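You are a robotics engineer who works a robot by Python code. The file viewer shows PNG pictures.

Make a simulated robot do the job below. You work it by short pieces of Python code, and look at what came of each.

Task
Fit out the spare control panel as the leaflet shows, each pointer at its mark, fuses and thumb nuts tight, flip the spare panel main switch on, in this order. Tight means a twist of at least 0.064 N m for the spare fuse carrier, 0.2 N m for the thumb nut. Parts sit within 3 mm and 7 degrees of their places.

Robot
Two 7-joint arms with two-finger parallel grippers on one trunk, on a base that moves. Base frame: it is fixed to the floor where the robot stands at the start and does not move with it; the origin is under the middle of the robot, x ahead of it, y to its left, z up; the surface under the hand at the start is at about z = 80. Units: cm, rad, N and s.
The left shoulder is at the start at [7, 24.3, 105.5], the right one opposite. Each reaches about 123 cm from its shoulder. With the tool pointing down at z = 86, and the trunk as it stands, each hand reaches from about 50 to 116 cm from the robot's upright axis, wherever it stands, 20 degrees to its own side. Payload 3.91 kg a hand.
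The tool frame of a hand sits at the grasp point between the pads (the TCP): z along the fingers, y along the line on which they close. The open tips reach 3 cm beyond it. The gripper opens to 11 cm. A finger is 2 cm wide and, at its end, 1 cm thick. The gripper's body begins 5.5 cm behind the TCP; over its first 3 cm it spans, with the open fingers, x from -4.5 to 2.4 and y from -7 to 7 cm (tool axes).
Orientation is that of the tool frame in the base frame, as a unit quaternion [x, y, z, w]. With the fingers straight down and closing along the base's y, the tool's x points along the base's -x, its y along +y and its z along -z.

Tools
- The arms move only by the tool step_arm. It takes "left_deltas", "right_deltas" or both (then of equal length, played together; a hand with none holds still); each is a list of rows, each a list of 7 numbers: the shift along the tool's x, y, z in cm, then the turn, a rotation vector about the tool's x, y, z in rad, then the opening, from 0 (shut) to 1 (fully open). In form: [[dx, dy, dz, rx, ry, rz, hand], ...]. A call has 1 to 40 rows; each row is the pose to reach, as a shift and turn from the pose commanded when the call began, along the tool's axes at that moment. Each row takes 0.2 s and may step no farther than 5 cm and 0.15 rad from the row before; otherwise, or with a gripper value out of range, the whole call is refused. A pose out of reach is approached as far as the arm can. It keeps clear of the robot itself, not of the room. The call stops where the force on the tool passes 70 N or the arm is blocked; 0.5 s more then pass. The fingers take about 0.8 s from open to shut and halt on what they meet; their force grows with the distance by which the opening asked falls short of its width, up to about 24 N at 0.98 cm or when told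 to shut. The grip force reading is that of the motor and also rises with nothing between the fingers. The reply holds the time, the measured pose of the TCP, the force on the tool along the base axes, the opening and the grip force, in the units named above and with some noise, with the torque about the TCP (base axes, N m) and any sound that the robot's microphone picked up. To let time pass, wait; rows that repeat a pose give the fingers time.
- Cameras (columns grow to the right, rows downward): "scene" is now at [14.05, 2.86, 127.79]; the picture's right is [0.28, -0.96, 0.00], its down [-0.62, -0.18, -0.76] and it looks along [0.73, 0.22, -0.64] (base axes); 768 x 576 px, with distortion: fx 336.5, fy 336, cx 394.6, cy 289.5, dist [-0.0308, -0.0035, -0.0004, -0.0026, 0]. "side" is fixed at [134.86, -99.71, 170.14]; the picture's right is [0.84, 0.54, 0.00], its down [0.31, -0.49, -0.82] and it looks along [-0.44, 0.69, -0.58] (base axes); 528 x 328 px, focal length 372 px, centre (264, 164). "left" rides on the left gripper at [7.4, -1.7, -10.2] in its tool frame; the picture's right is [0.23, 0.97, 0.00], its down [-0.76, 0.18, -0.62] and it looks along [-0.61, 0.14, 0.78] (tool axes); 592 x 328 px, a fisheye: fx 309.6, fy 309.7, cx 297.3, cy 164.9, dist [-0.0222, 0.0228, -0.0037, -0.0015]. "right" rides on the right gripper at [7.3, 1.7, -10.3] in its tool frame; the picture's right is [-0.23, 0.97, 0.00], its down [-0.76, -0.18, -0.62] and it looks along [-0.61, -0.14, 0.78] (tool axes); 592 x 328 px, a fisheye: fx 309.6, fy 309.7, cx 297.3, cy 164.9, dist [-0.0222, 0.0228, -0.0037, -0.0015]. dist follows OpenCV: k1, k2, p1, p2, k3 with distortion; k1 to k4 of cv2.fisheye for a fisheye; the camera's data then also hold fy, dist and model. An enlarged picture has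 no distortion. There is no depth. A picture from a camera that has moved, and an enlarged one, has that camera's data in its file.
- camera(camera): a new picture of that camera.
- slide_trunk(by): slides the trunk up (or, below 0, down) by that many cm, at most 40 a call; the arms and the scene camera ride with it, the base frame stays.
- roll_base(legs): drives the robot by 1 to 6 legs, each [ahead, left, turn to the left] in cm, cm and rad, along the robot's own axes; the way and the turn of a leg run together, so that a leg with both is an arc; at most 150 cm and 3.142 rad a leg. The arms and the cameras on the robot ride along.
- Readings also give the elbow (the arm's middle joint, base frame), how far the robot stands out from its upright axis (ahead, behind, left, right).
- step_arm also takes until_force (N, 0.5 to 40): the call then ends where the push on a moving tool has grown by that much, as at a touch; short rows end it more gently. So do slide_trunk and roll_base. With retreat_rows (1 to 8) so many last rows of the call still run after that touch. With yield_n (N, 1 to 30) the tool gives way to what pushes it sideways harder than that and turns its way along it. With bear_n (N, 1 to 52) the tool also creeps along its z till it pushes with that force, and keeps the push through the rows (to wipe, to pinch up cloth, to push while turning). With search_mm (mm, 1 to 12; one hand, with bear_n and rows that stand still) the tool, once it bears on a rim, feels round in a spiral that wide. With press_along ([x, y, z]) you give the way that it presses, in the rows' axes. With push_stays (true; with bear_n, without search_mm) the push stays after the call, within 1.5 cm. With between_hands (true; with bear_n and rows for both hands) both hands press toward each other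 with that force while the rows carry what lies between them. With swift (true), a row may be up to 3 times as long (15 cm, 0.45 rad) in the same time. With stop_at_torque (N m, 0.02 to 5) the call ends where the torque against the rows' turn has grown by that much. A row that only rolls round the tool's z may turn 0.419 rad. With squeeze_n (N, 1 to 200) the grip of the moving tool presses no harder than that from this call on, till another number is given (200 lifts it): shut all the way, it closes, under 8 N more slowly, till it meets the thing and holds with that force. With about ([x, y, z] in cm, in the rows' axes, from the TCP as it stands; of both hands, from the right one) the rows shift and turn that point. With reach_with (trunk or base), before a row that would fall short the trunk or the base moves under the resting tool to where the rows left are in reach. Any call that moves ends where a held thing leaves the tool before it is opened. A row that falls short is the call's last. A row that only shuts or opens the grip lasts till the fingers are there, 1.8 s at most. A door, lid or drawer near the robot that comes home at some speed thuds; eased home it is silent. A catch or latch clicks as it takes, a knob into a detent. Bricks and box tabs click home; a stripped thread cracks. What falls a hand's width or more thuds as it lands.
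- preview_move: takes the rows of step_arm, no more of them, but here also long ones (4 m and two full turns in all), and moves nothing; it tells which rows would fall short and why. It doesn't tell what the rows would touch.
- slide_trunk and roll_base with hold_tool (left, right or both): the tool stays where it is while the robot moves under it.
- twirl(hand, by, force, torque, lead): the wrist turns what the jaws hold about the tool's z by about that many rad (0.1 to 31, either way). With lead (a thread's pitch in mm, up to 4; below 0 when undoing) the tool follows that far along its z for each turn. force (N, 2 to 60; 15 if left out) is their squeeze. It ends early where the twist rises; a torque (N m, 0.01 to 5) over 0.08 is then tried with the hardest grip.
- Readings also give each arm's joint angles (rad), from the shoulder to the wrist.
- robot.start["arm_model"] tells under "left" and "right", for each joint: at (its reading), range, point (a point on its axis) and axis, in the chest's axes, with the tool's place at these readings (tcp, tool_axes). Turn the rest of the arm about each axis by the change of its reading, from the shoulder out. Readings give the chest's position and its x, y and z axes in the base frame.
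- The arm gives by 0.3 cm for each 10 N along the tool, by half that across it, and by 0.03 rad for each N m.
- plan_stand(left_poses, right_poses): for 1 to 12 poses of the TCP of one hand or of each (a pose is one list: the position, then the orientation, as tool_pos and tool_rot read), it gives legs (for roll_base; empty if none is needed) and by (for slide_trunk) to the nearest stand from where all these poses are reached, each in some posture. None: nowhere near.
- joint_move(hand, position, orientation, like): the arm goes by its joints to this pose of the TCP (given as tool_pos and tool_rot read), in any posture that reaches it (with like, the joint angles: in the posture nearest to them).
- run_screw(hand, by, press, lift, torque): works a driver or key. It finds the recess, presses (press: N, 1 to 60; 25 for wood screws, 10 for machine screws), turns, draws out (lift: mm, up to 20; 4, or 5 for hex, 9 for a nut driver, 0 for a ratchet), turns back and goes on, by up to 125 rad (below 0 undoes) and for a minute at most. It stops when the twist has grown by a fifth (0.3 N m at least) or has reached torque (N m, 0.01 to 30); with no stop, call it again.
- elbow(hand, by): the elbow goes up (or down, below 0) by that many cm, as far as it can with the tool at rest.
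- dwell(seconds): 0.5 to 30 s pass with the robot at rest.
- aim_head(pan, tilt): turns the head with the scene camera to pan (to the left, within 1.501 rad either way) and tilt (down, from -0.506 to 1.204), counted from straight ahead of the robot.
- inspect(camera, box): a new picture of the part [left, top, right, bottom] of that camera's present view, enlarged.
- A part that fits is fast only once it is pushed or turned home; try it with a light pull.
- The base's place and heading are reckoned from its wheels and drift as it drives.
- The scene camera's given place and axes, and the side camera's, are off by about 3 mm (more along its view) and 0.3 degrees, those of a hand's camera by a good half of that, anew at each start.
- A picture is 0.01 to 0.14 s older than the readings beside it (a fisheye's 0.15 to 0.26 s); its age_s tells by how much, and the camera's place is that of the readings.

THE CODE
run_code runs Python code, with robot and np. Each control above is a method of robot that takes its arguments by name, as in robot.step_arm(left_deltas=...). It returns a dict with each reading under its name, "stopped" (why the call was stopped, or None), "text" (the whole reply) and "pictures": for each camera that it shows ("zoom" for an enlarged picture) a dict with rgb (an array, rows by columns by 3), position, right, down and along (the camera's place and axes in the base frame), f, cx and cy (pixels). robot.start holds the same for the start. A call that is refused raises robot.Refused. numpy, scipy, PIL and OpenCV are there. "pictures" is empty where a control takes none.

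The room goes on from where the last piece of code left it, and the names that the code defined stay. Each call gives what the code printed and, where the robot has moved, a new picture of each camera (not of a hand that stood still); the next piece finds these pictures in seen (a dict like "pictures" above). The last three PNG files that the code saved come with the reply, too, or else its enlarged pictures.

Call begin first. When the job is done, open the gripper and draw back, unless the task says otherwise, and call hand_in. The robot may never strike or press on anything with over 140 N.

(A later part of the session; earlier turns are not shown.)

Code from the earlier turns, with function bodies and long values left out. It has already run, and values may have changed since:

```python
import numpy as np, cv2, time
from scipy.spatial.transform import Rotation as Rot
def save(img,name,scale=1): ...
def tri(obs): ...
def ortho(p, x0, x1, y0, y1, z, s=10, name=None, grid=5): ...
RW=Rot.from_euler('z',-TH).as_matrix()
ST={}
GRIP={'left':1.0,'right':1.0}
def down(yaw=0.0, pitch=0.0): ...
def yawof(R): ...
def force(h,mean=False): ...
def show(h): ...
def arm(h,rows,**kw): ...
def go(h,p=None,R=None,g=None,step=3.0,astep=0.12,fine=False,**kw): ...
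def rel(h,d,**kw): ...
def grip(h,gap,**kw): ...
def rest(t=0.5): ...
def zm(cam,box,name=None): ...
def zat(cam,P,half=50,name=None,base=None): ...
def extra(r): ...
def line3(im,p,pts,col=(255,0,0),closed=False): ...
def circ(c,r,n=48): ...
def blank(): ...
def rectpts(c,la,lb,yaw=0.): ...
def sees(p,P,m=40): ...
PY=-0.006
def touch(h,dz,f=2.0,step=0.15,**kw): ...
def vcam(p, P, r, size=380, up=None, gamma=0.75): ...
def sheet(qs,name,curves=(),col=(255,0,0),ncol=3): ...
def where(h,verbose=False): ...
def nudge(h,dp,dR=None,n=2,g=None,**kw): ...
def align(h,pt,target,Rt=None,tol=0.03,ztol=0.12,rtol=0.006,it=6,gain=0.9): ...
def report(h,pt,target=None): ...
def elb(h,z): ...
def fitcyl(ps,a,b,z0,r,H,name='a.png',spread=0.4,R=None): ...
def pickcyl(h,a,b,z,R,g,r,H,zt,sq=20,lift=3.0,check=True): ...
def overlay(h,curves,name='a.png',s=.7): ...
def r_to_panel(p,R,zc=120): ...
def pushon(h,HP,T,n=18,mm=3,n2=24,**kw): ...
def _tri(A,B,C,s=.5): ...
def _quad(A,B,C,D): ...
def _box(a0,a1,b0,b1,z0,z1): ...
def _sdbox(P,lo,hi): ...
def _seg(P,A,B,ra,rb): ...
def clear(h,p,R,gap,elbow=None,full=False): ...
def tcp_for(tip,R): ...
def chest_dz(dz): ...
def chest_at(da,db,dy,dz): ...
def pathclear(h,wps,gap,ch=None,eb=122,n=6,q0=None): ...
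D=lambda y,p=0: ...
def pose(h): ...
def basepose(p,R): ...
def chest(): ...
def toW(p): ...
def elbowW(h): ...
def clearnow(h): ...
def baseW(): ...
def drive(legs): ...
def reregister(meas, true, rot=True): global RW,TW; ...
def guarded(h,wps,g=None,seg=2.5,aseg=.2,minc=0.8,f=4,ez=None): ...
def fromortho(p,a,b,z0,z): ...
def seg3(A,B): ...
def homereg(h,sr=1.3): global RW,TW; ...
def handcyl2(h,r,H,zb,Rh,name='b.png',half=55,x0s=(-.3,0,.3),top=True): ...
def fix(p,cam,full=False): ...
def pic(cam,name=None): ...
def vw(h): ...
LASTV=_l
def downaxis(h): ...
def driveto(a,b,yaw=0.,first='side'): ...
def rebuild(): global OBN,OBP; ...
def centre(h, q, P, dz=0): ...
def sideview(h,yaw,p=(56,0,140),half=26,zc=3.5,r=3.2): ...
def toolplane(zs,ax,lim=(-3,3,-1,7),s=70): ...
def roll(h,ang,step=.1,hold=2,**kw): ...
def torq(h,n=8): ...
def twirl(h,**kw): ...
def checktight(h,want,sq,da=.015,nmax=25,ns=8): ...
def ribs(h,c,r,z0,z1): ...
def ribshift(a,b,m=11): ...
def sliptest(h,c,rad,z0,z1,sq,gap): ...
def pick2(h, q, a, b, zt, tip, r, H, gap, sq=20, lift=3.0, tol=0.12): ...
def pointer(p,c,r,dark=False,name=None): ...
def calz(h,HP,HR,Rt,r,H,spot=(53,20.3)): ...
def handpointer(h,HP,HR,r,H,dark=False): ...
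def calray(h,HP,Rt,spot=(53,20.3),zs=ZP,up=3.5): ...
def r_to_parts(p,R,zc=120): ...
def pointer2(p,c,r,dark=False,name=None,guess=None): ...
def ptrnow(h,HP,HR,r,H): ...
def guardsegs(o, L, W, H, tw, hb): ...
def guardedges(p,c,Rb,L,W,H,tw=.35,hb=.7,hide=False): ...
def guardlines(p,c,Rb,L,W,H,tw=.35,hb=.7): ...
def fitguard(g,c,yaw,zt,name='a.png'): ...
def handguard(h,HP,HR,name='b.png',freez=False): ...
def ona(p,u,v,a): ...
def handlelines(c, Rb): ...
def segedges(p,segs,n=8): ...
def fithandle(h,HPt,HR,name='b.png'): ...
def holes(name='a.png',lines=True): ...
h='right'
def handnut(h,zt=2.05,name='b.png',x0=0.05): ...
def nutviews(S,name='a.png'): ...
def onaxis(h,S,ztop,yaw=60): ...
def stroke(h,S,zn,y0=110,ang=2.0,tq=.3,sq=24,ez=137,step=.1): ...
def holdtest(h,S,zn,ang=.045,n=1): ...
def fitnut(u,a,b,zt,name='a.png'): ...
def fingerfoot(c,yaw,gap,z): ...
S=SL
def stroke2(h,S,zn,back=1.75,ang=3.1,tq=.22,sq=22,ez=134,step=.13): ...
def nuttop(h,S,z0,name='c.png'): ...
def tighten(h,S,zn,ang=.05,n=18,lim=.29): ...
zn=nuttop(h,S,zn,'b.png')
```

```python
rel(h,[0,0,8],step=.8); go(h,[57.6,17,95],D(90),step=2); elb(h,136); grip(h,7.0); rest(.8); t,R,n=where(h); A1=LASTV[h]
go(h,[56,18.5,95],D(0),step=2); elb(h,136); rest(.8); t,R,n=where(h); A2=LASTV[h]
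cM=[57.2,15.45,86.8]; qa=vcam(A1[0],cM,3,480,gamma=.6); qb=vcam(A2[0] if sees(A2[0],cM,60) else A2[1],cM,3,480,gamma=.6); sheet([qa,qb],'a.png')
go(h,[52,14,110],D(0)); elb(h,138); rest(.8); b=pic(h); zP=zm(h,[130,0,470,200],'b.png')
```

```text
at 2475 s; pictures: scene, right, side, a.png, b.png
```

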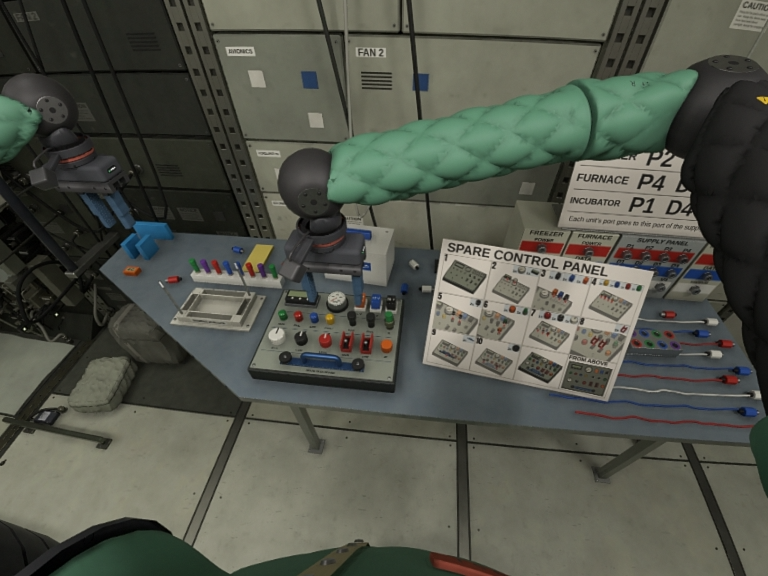

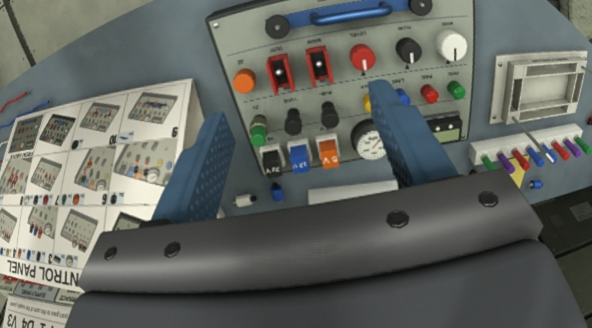

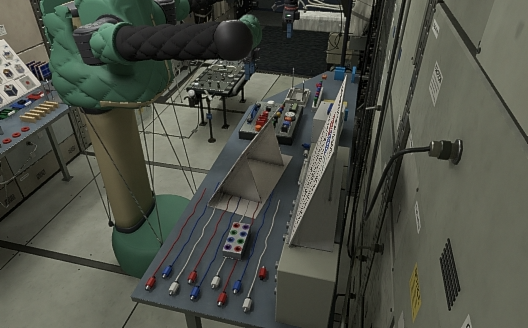

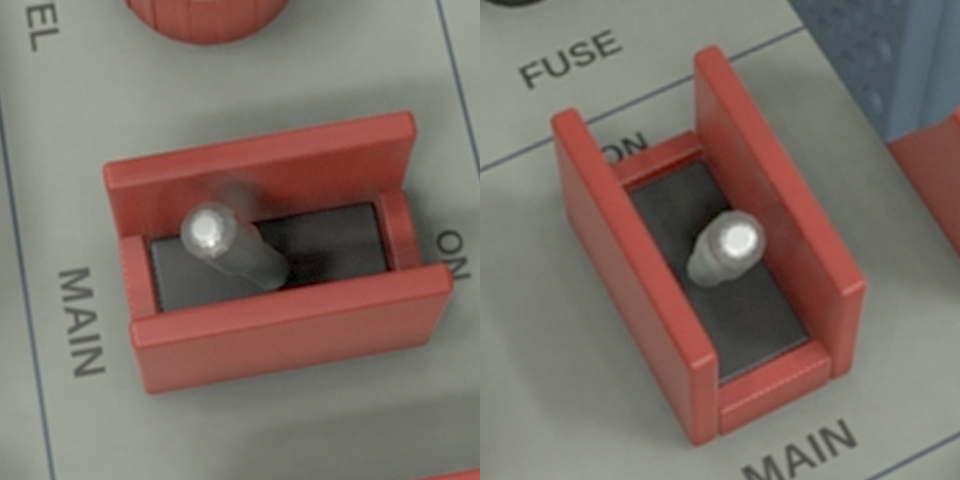

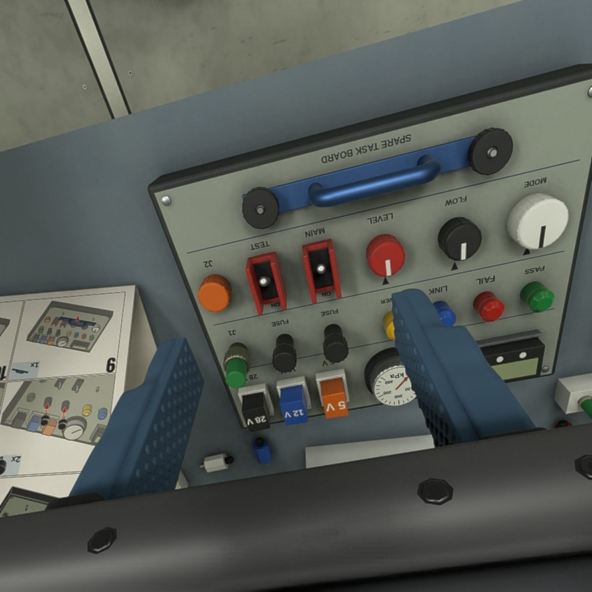

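```python
grip(h,11); go(h,[67,19,112],D(0)); elb(h,138); rest(.8); t,R,n=where(h,True); v=LASTV[h]
d=np.r_[t-v[0]['tool0'][0],Rot.from_matrix(R@v[0]['tool0'][1].T).as_rotvec()]
go(h,[60,18,110],D(0)); rest(.8); b=pic(h); zP=zm(h,[130,0,480,200])
o1=ortho(b,46,76,1,38,86.0,22,None,0)
b=pic('scene'); zl=zm('scene',[558,345,620,400]); save(zl['rgb'],'b.png')
zs=zm('scene',[240,275,410,400]); save(zs['rgb'],'c.png'); save(o1,'a.png')
```

```text
locate: n 12 rms 0.003 d [-0.062 -0.042 -0.288] [0.06 0.03 0.13]
at 2481 s; pictures: scene, right, side, b.png, c.png, a.png
```

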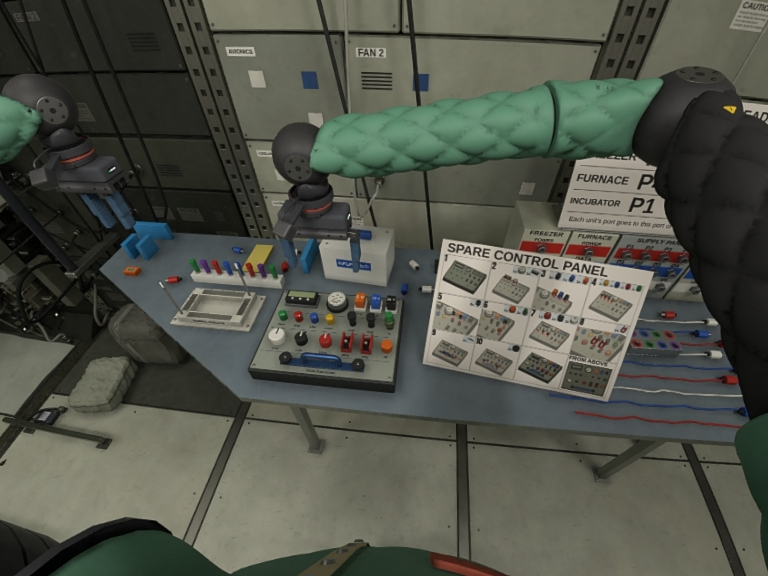

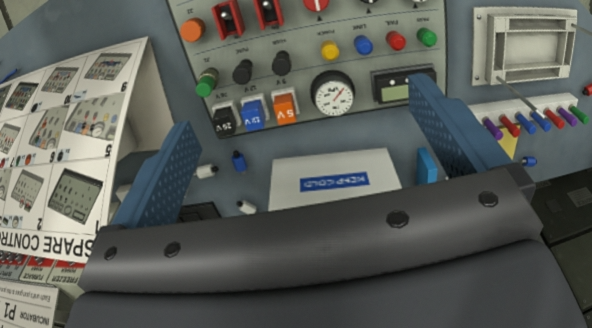

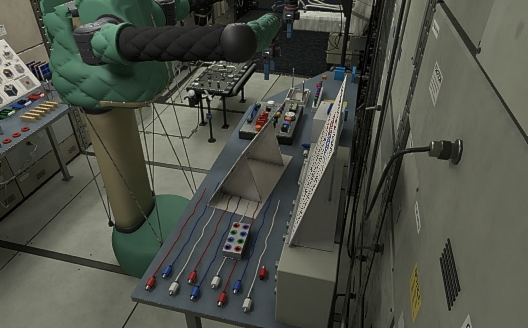

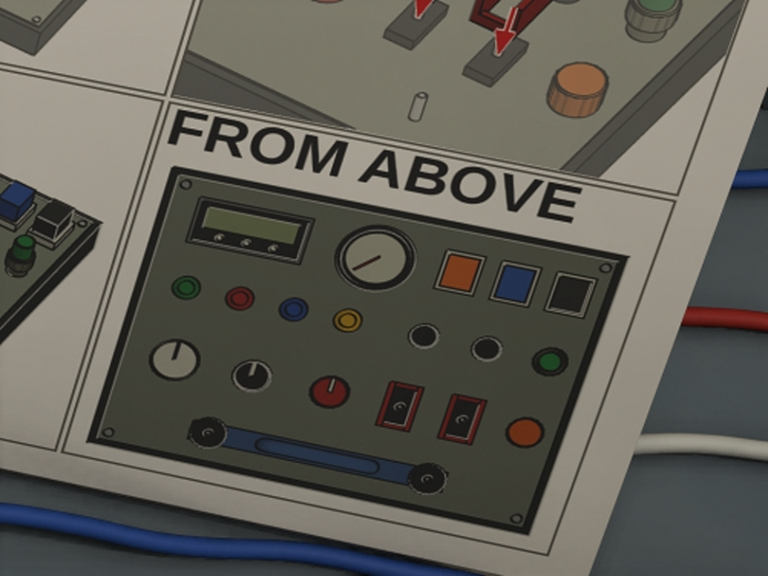

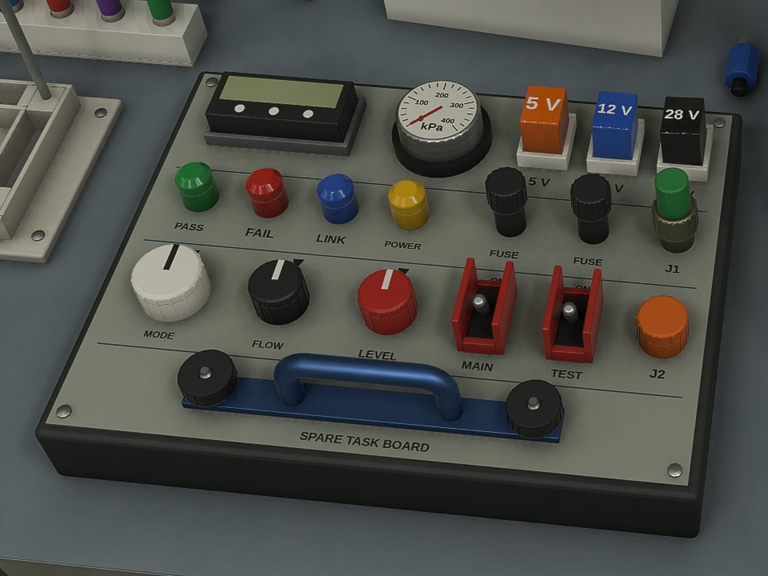

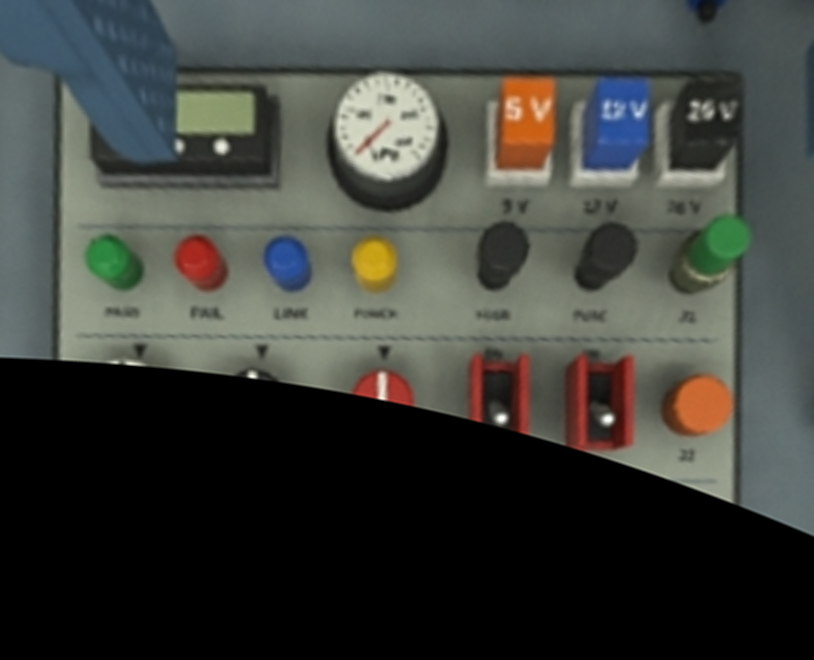

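```python
LT,e_=tri([(qa,208,230),(qb,256,240)]); print('lever tip',LT.round(2),e_)
grip(h,7.0); g_=ST[h+'_finger_gap']; HF=np.array([0,-g_/2-.55+.04,3.0]); Rt=down(PY); TM=np.array([57.626,15.449])
go(h,np.array([54.7,15.46,93])-Rt@HF,Rt,step=2); elb(h,136); go(h,np.array([54.7,15.46,89.3])-Rt@HF,Rt,step=1,until_force=3)
e=align(h,HF,[54.7,15.466,87.7],Rt,tol=.05,ztol=.1,it=5)
t,R=LASTV[h][0]['tool']; v=LASTV[h]; vv=v[1] if sees(v[1],[55.5,15.45,87],40) else v[0]
foot=t+np.array([[1,-g_/2+.04,3],[1,-g_/2-1.06,3],[-1,-g_/2-1.06,3],[-1,-g_/2+.04,3],[1,-g_/2+.04,3]])@R.T
q1=vcam(vv,[55.8,15.45,87],3.2,500,gamma=.55); b=pic('scene'); q2=vcam(zat('scene',[56,15.45,87],28,base=b),[56,15.45,87],3.2,500,gamma=.55)
im=q1['rgb'].copy(); line3(im,q1,foot,(255,255,0)); line3(im,q1,rectpts([57.626,15.449,87.22],3.93,1.7,PY),(0,255,0)); save(np.hstack([im,q2['rgb']]),'a.png')
```

```text
lever tip [56.81 15.44 87.47] [0.003, 0.003]
 align n 11 err [ 0.125  0.064 -1.4  ] rot [-0.04  0.02  0.03]
 align n 10 err [-0.049 -0.005 -0.05 ] rot [-0.04 -0.    0.02]
at 2489 s; pictures: scene, right, side, a.png
```

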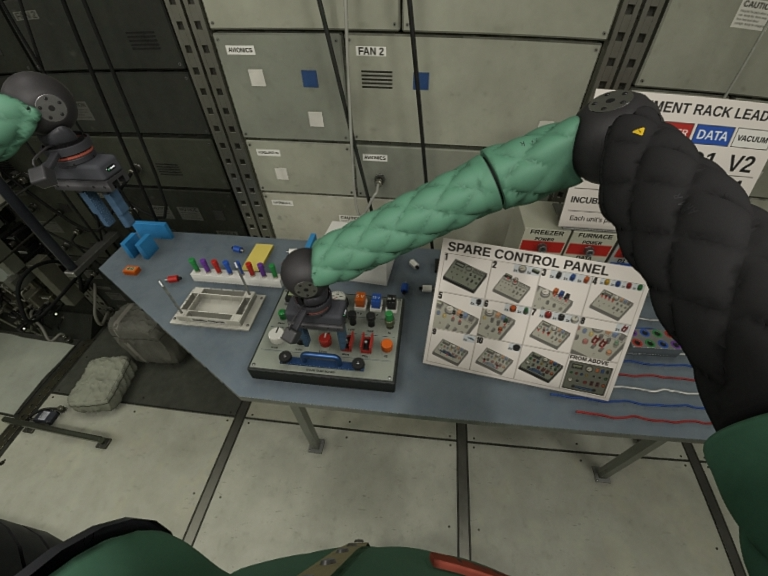

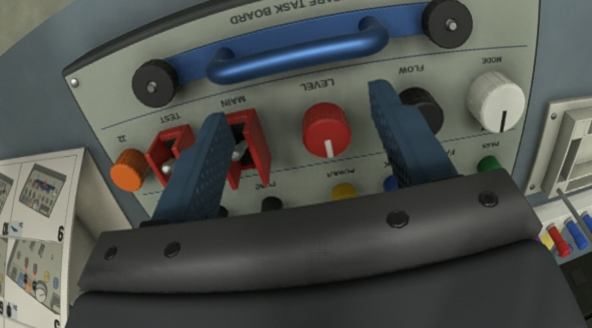

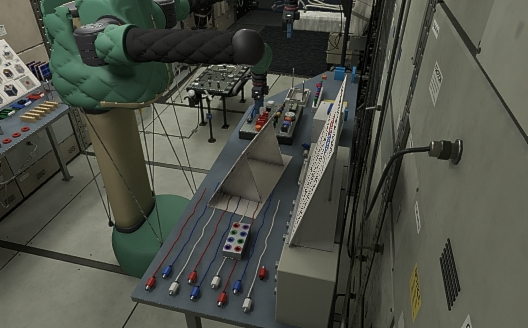

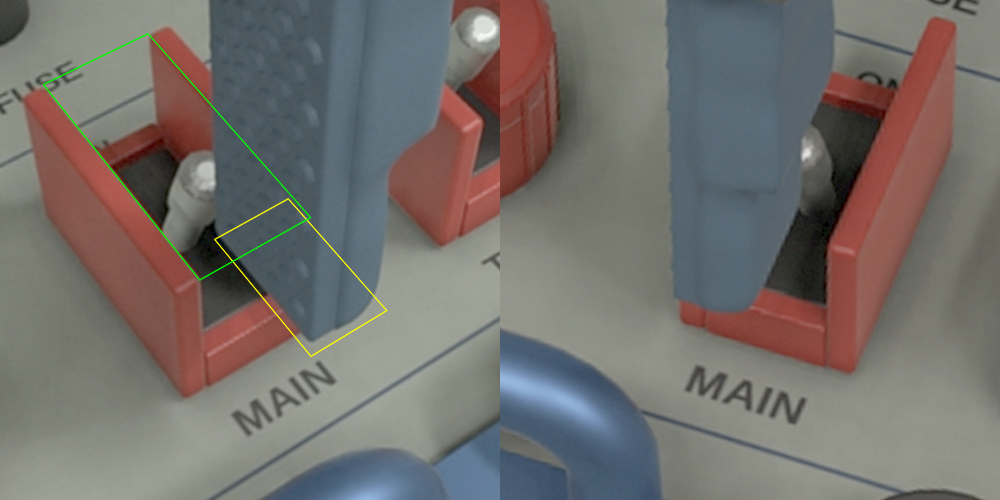

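```python
rr=touch(h,1.0,2.0,.15); P=report(h,HF,[54.7,15.466,86.7])
if not rr['stopped']:
    d=np.array([56.68,15.455,86.7])-P; Rn=pose(h)[1]; n_=16
    rows=[[*map(float,Rn.T@(d*(i+1)/n_)),0,0,0,GRIP[h]] for i in range(n_)]
    r=arm(h,rows+rows[-1:]*2,until_force=9); print(extra(r)); P=report(h,HF,[56.68,15.455,86.7])
v=LASTV[h]; vv=v[1] if sees(v[1],[57.6,15.45,87],40) else v[0]
q1=vcam(vv,[57.6,15.45,87],3.2,500,gamma=.55); b=pic('scene'); q2=vcam(zat('scene',[57.6,15.45,87],28,base=b),[57.6,15.45,87],3.2,500,gamma=.55); sheet([q1,q2],'a.png')
```

```text
part [54.773 15.465 86.697] off [ 0.073 -0.001 -0.003] n 9 F [-0.2 -0.2  0.2] T [-0.02 -0.   -0.01] gap 7.01
heard: click
 part [56.651 15.611 86.727] off [-0.029  0.156  0.027] n 11 F [ 0.4 -0.4  0.6] T [-0.02  0.03 -0.01] gap 7.01
at 2496 s; pictures: scene, right, side, a.png
```

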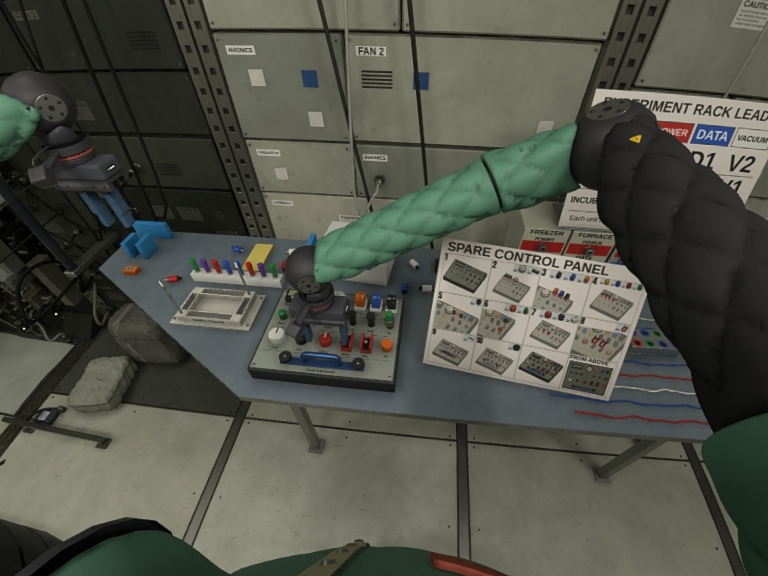

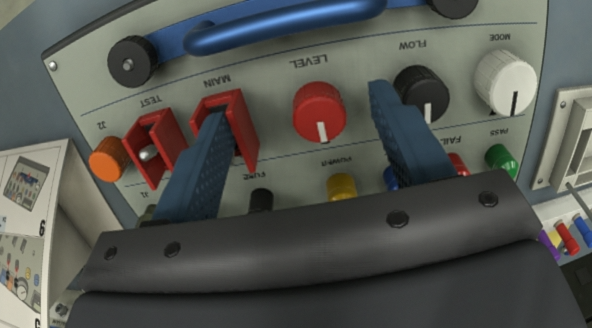

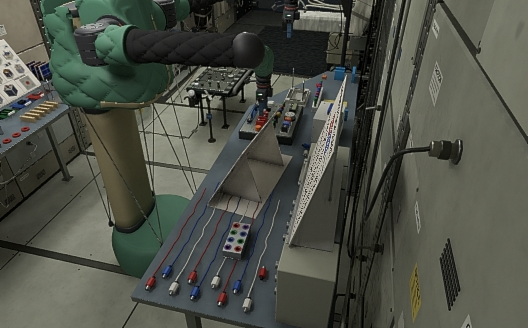

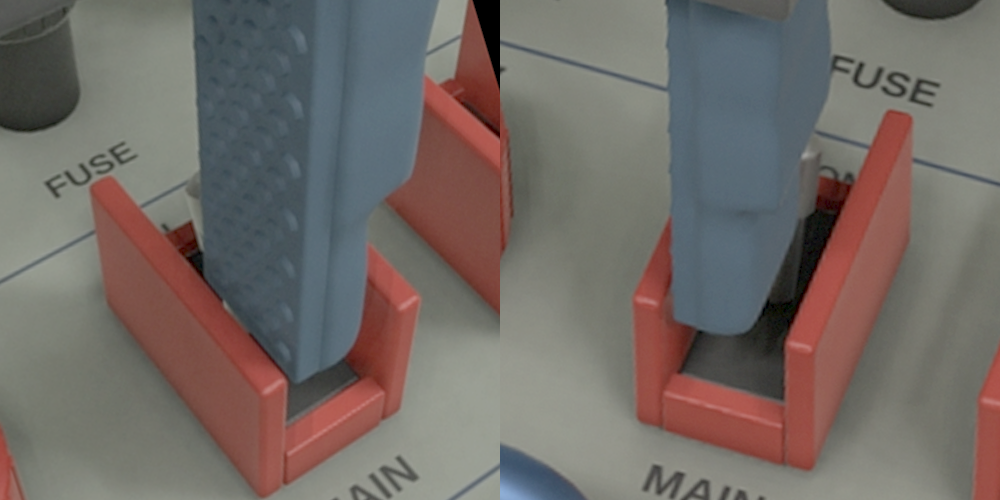

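```python
nudge(h,[-.4,-.12,0.2],until_force=4); touch(h,-4,4,.4); go(h,[57.6,13.5,95.5],None,step=1.5); go(h,None,D(90)); elb(h,136); rest(.8); t,R,n=where(h); A1=LASTV[h]
go(h,[55,13.2,95.5],D(0),step=2); elb(h,136); rest(.8); t,R,n=where(h); A2=LASTV[h]
cM=[57.6,13.2,86.8]; qa=vcam(A1[0],cM,5,540,gamma=.6); qb=vcam(A2[0],cM,5,540,gamma=.6)
sheet([qa,qb],'a.png',[circ([58.44,15.45,87.47],.12),circ([56.78,10.85,87.47],.12)],col=(0,255,0))
```

```text
at 2508 s; pictures: scene, right, side, a.png
```

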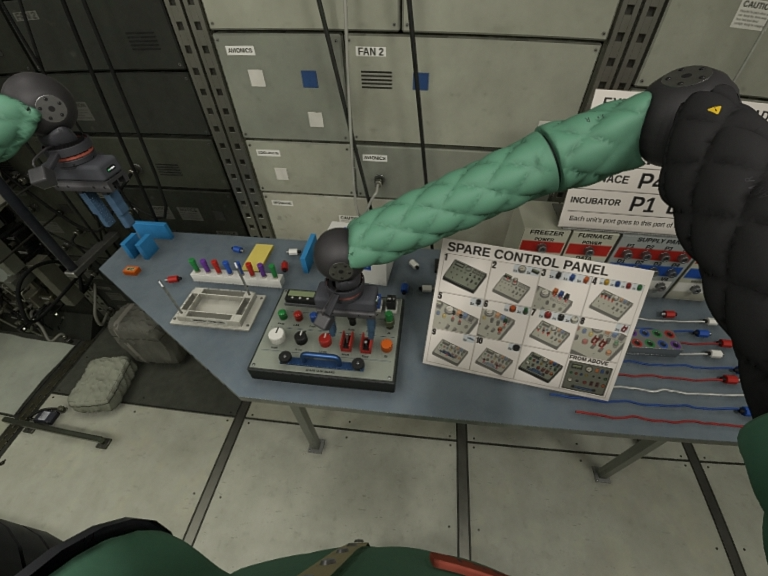

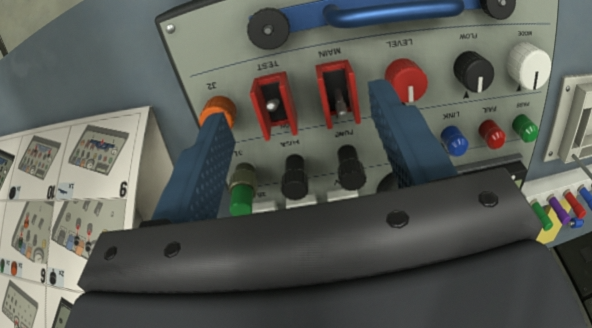

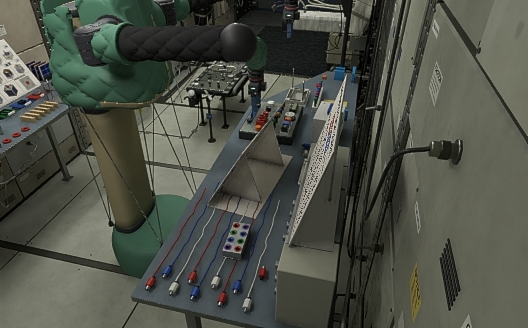

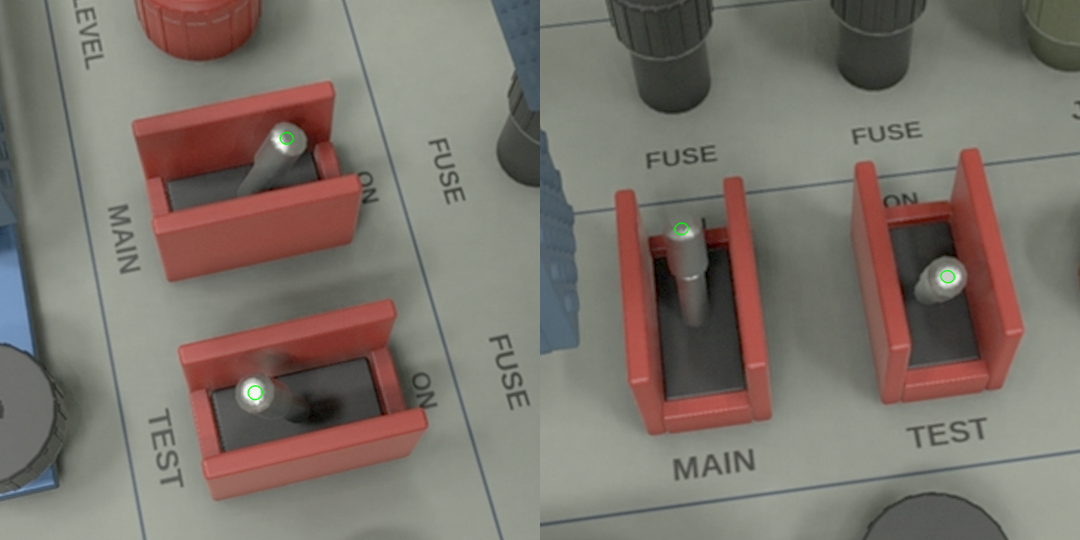

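```python
go(h,[54,12,108],D(0),g=1.0); elb(h,136); go(h,[52,-14,124],D(0)); go(h,[48,-45,124],D(0)); grip('left',11); grip('right',11); rest(1.0); show('left'); show('right')
b=pic('scene'); zm('scene',[235,270,415,405],'a.png'); zm('scene',[570,270,768,440],'b.png'); zm('scene',[90,200,440,340],'c.png')
```

```text
left p [ 61.82  57.96 115.72] yaw -0.2 zax [-0.005 -0.005 -1.   ] F [-0.2  0.3 -1.2] T [ 0.    0.01 -0.03] gap 10.97 gf 0.0 elb [ 16.  77. 129.] q [ 1.57  1.49 -1.46  1.94  1.62 -1.68  0.45] stop None
right p [ 47.94 -44.83 124.17] yaw -0.1 zax [ 0.008 -0.003 -1.   ] F [ 0.2  0.3 -0.9] T [ 0.04 -0.01  0.01] gap 10.99 gf 0.1 elb [ 13. -79. 131.] q [ 1.9   1.52 -1.56  2.36  1.82 -1.79  0.86] stop None
at 2519 s; pictures: scene, right, left, side, a.png, b.png, c.png
```

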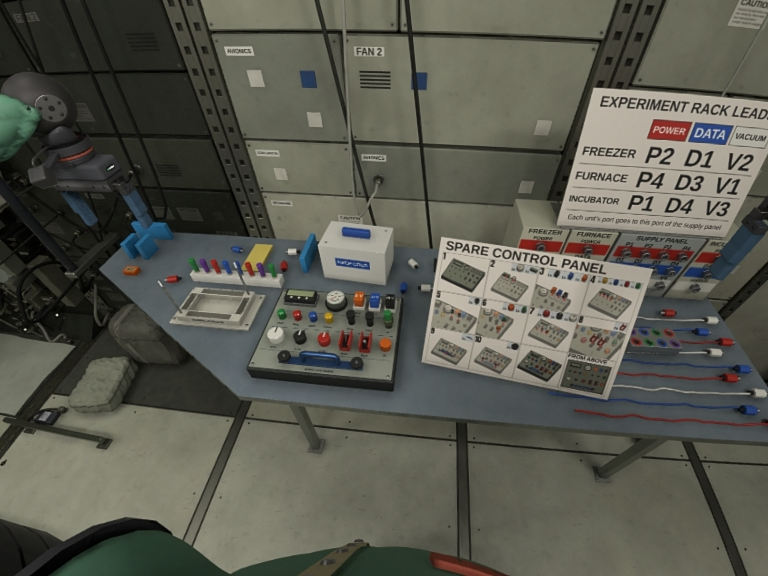

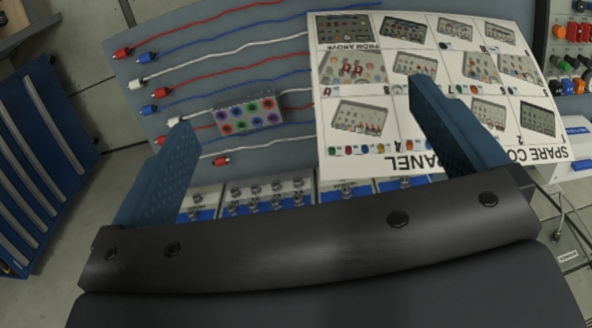

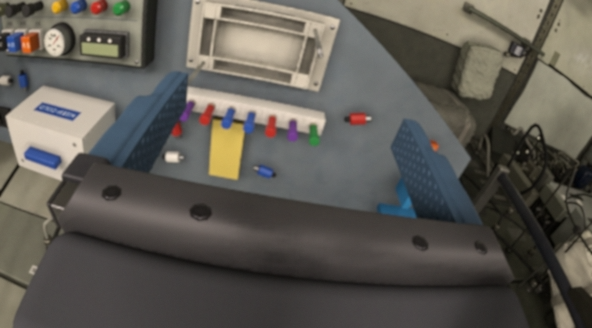

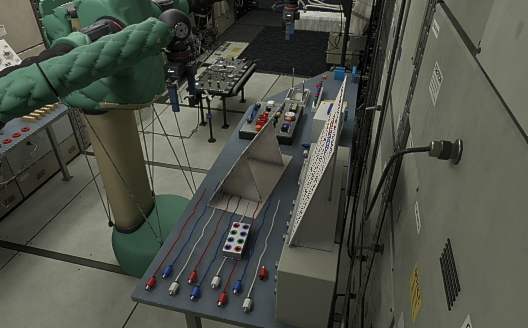

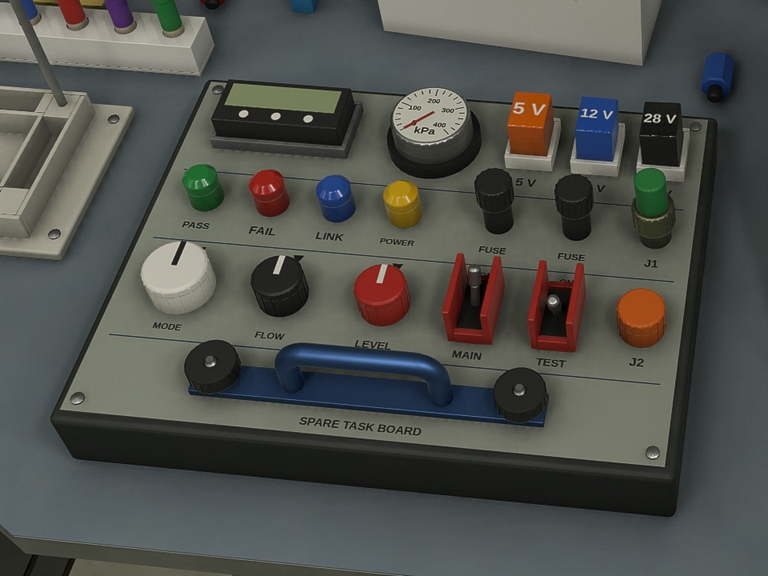

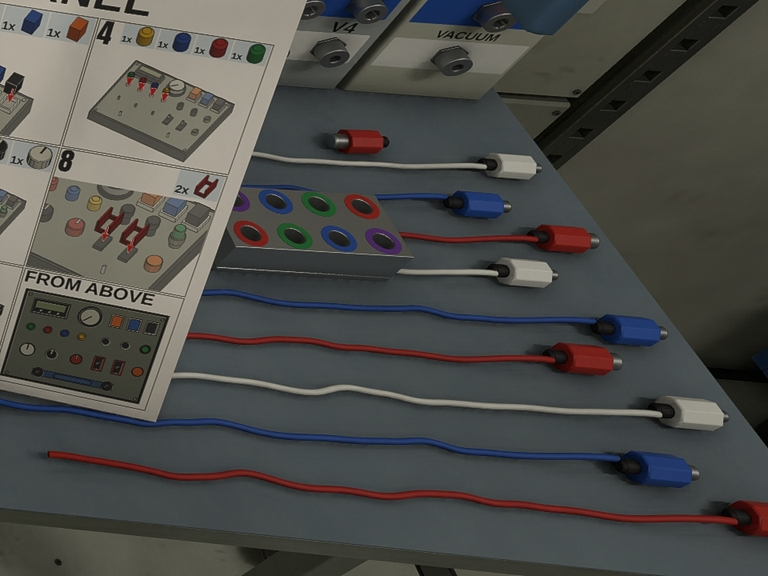

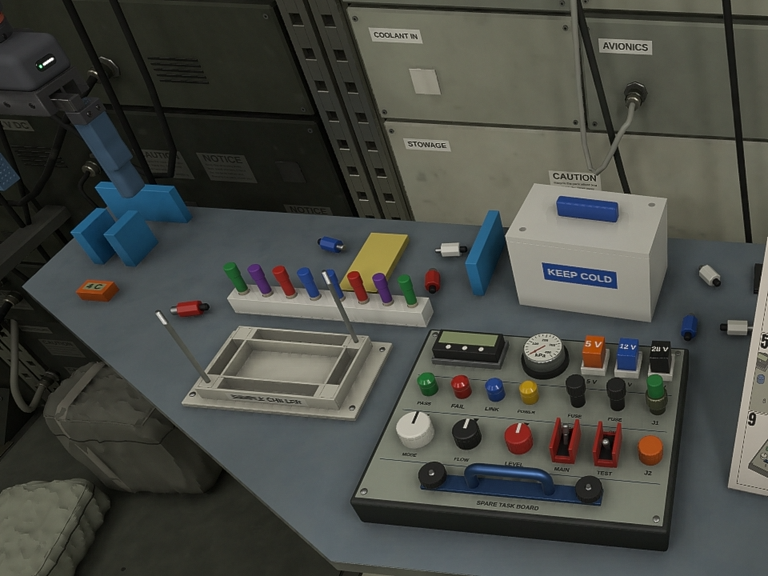

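Request:
hand_in()

```text
Handed in.
```

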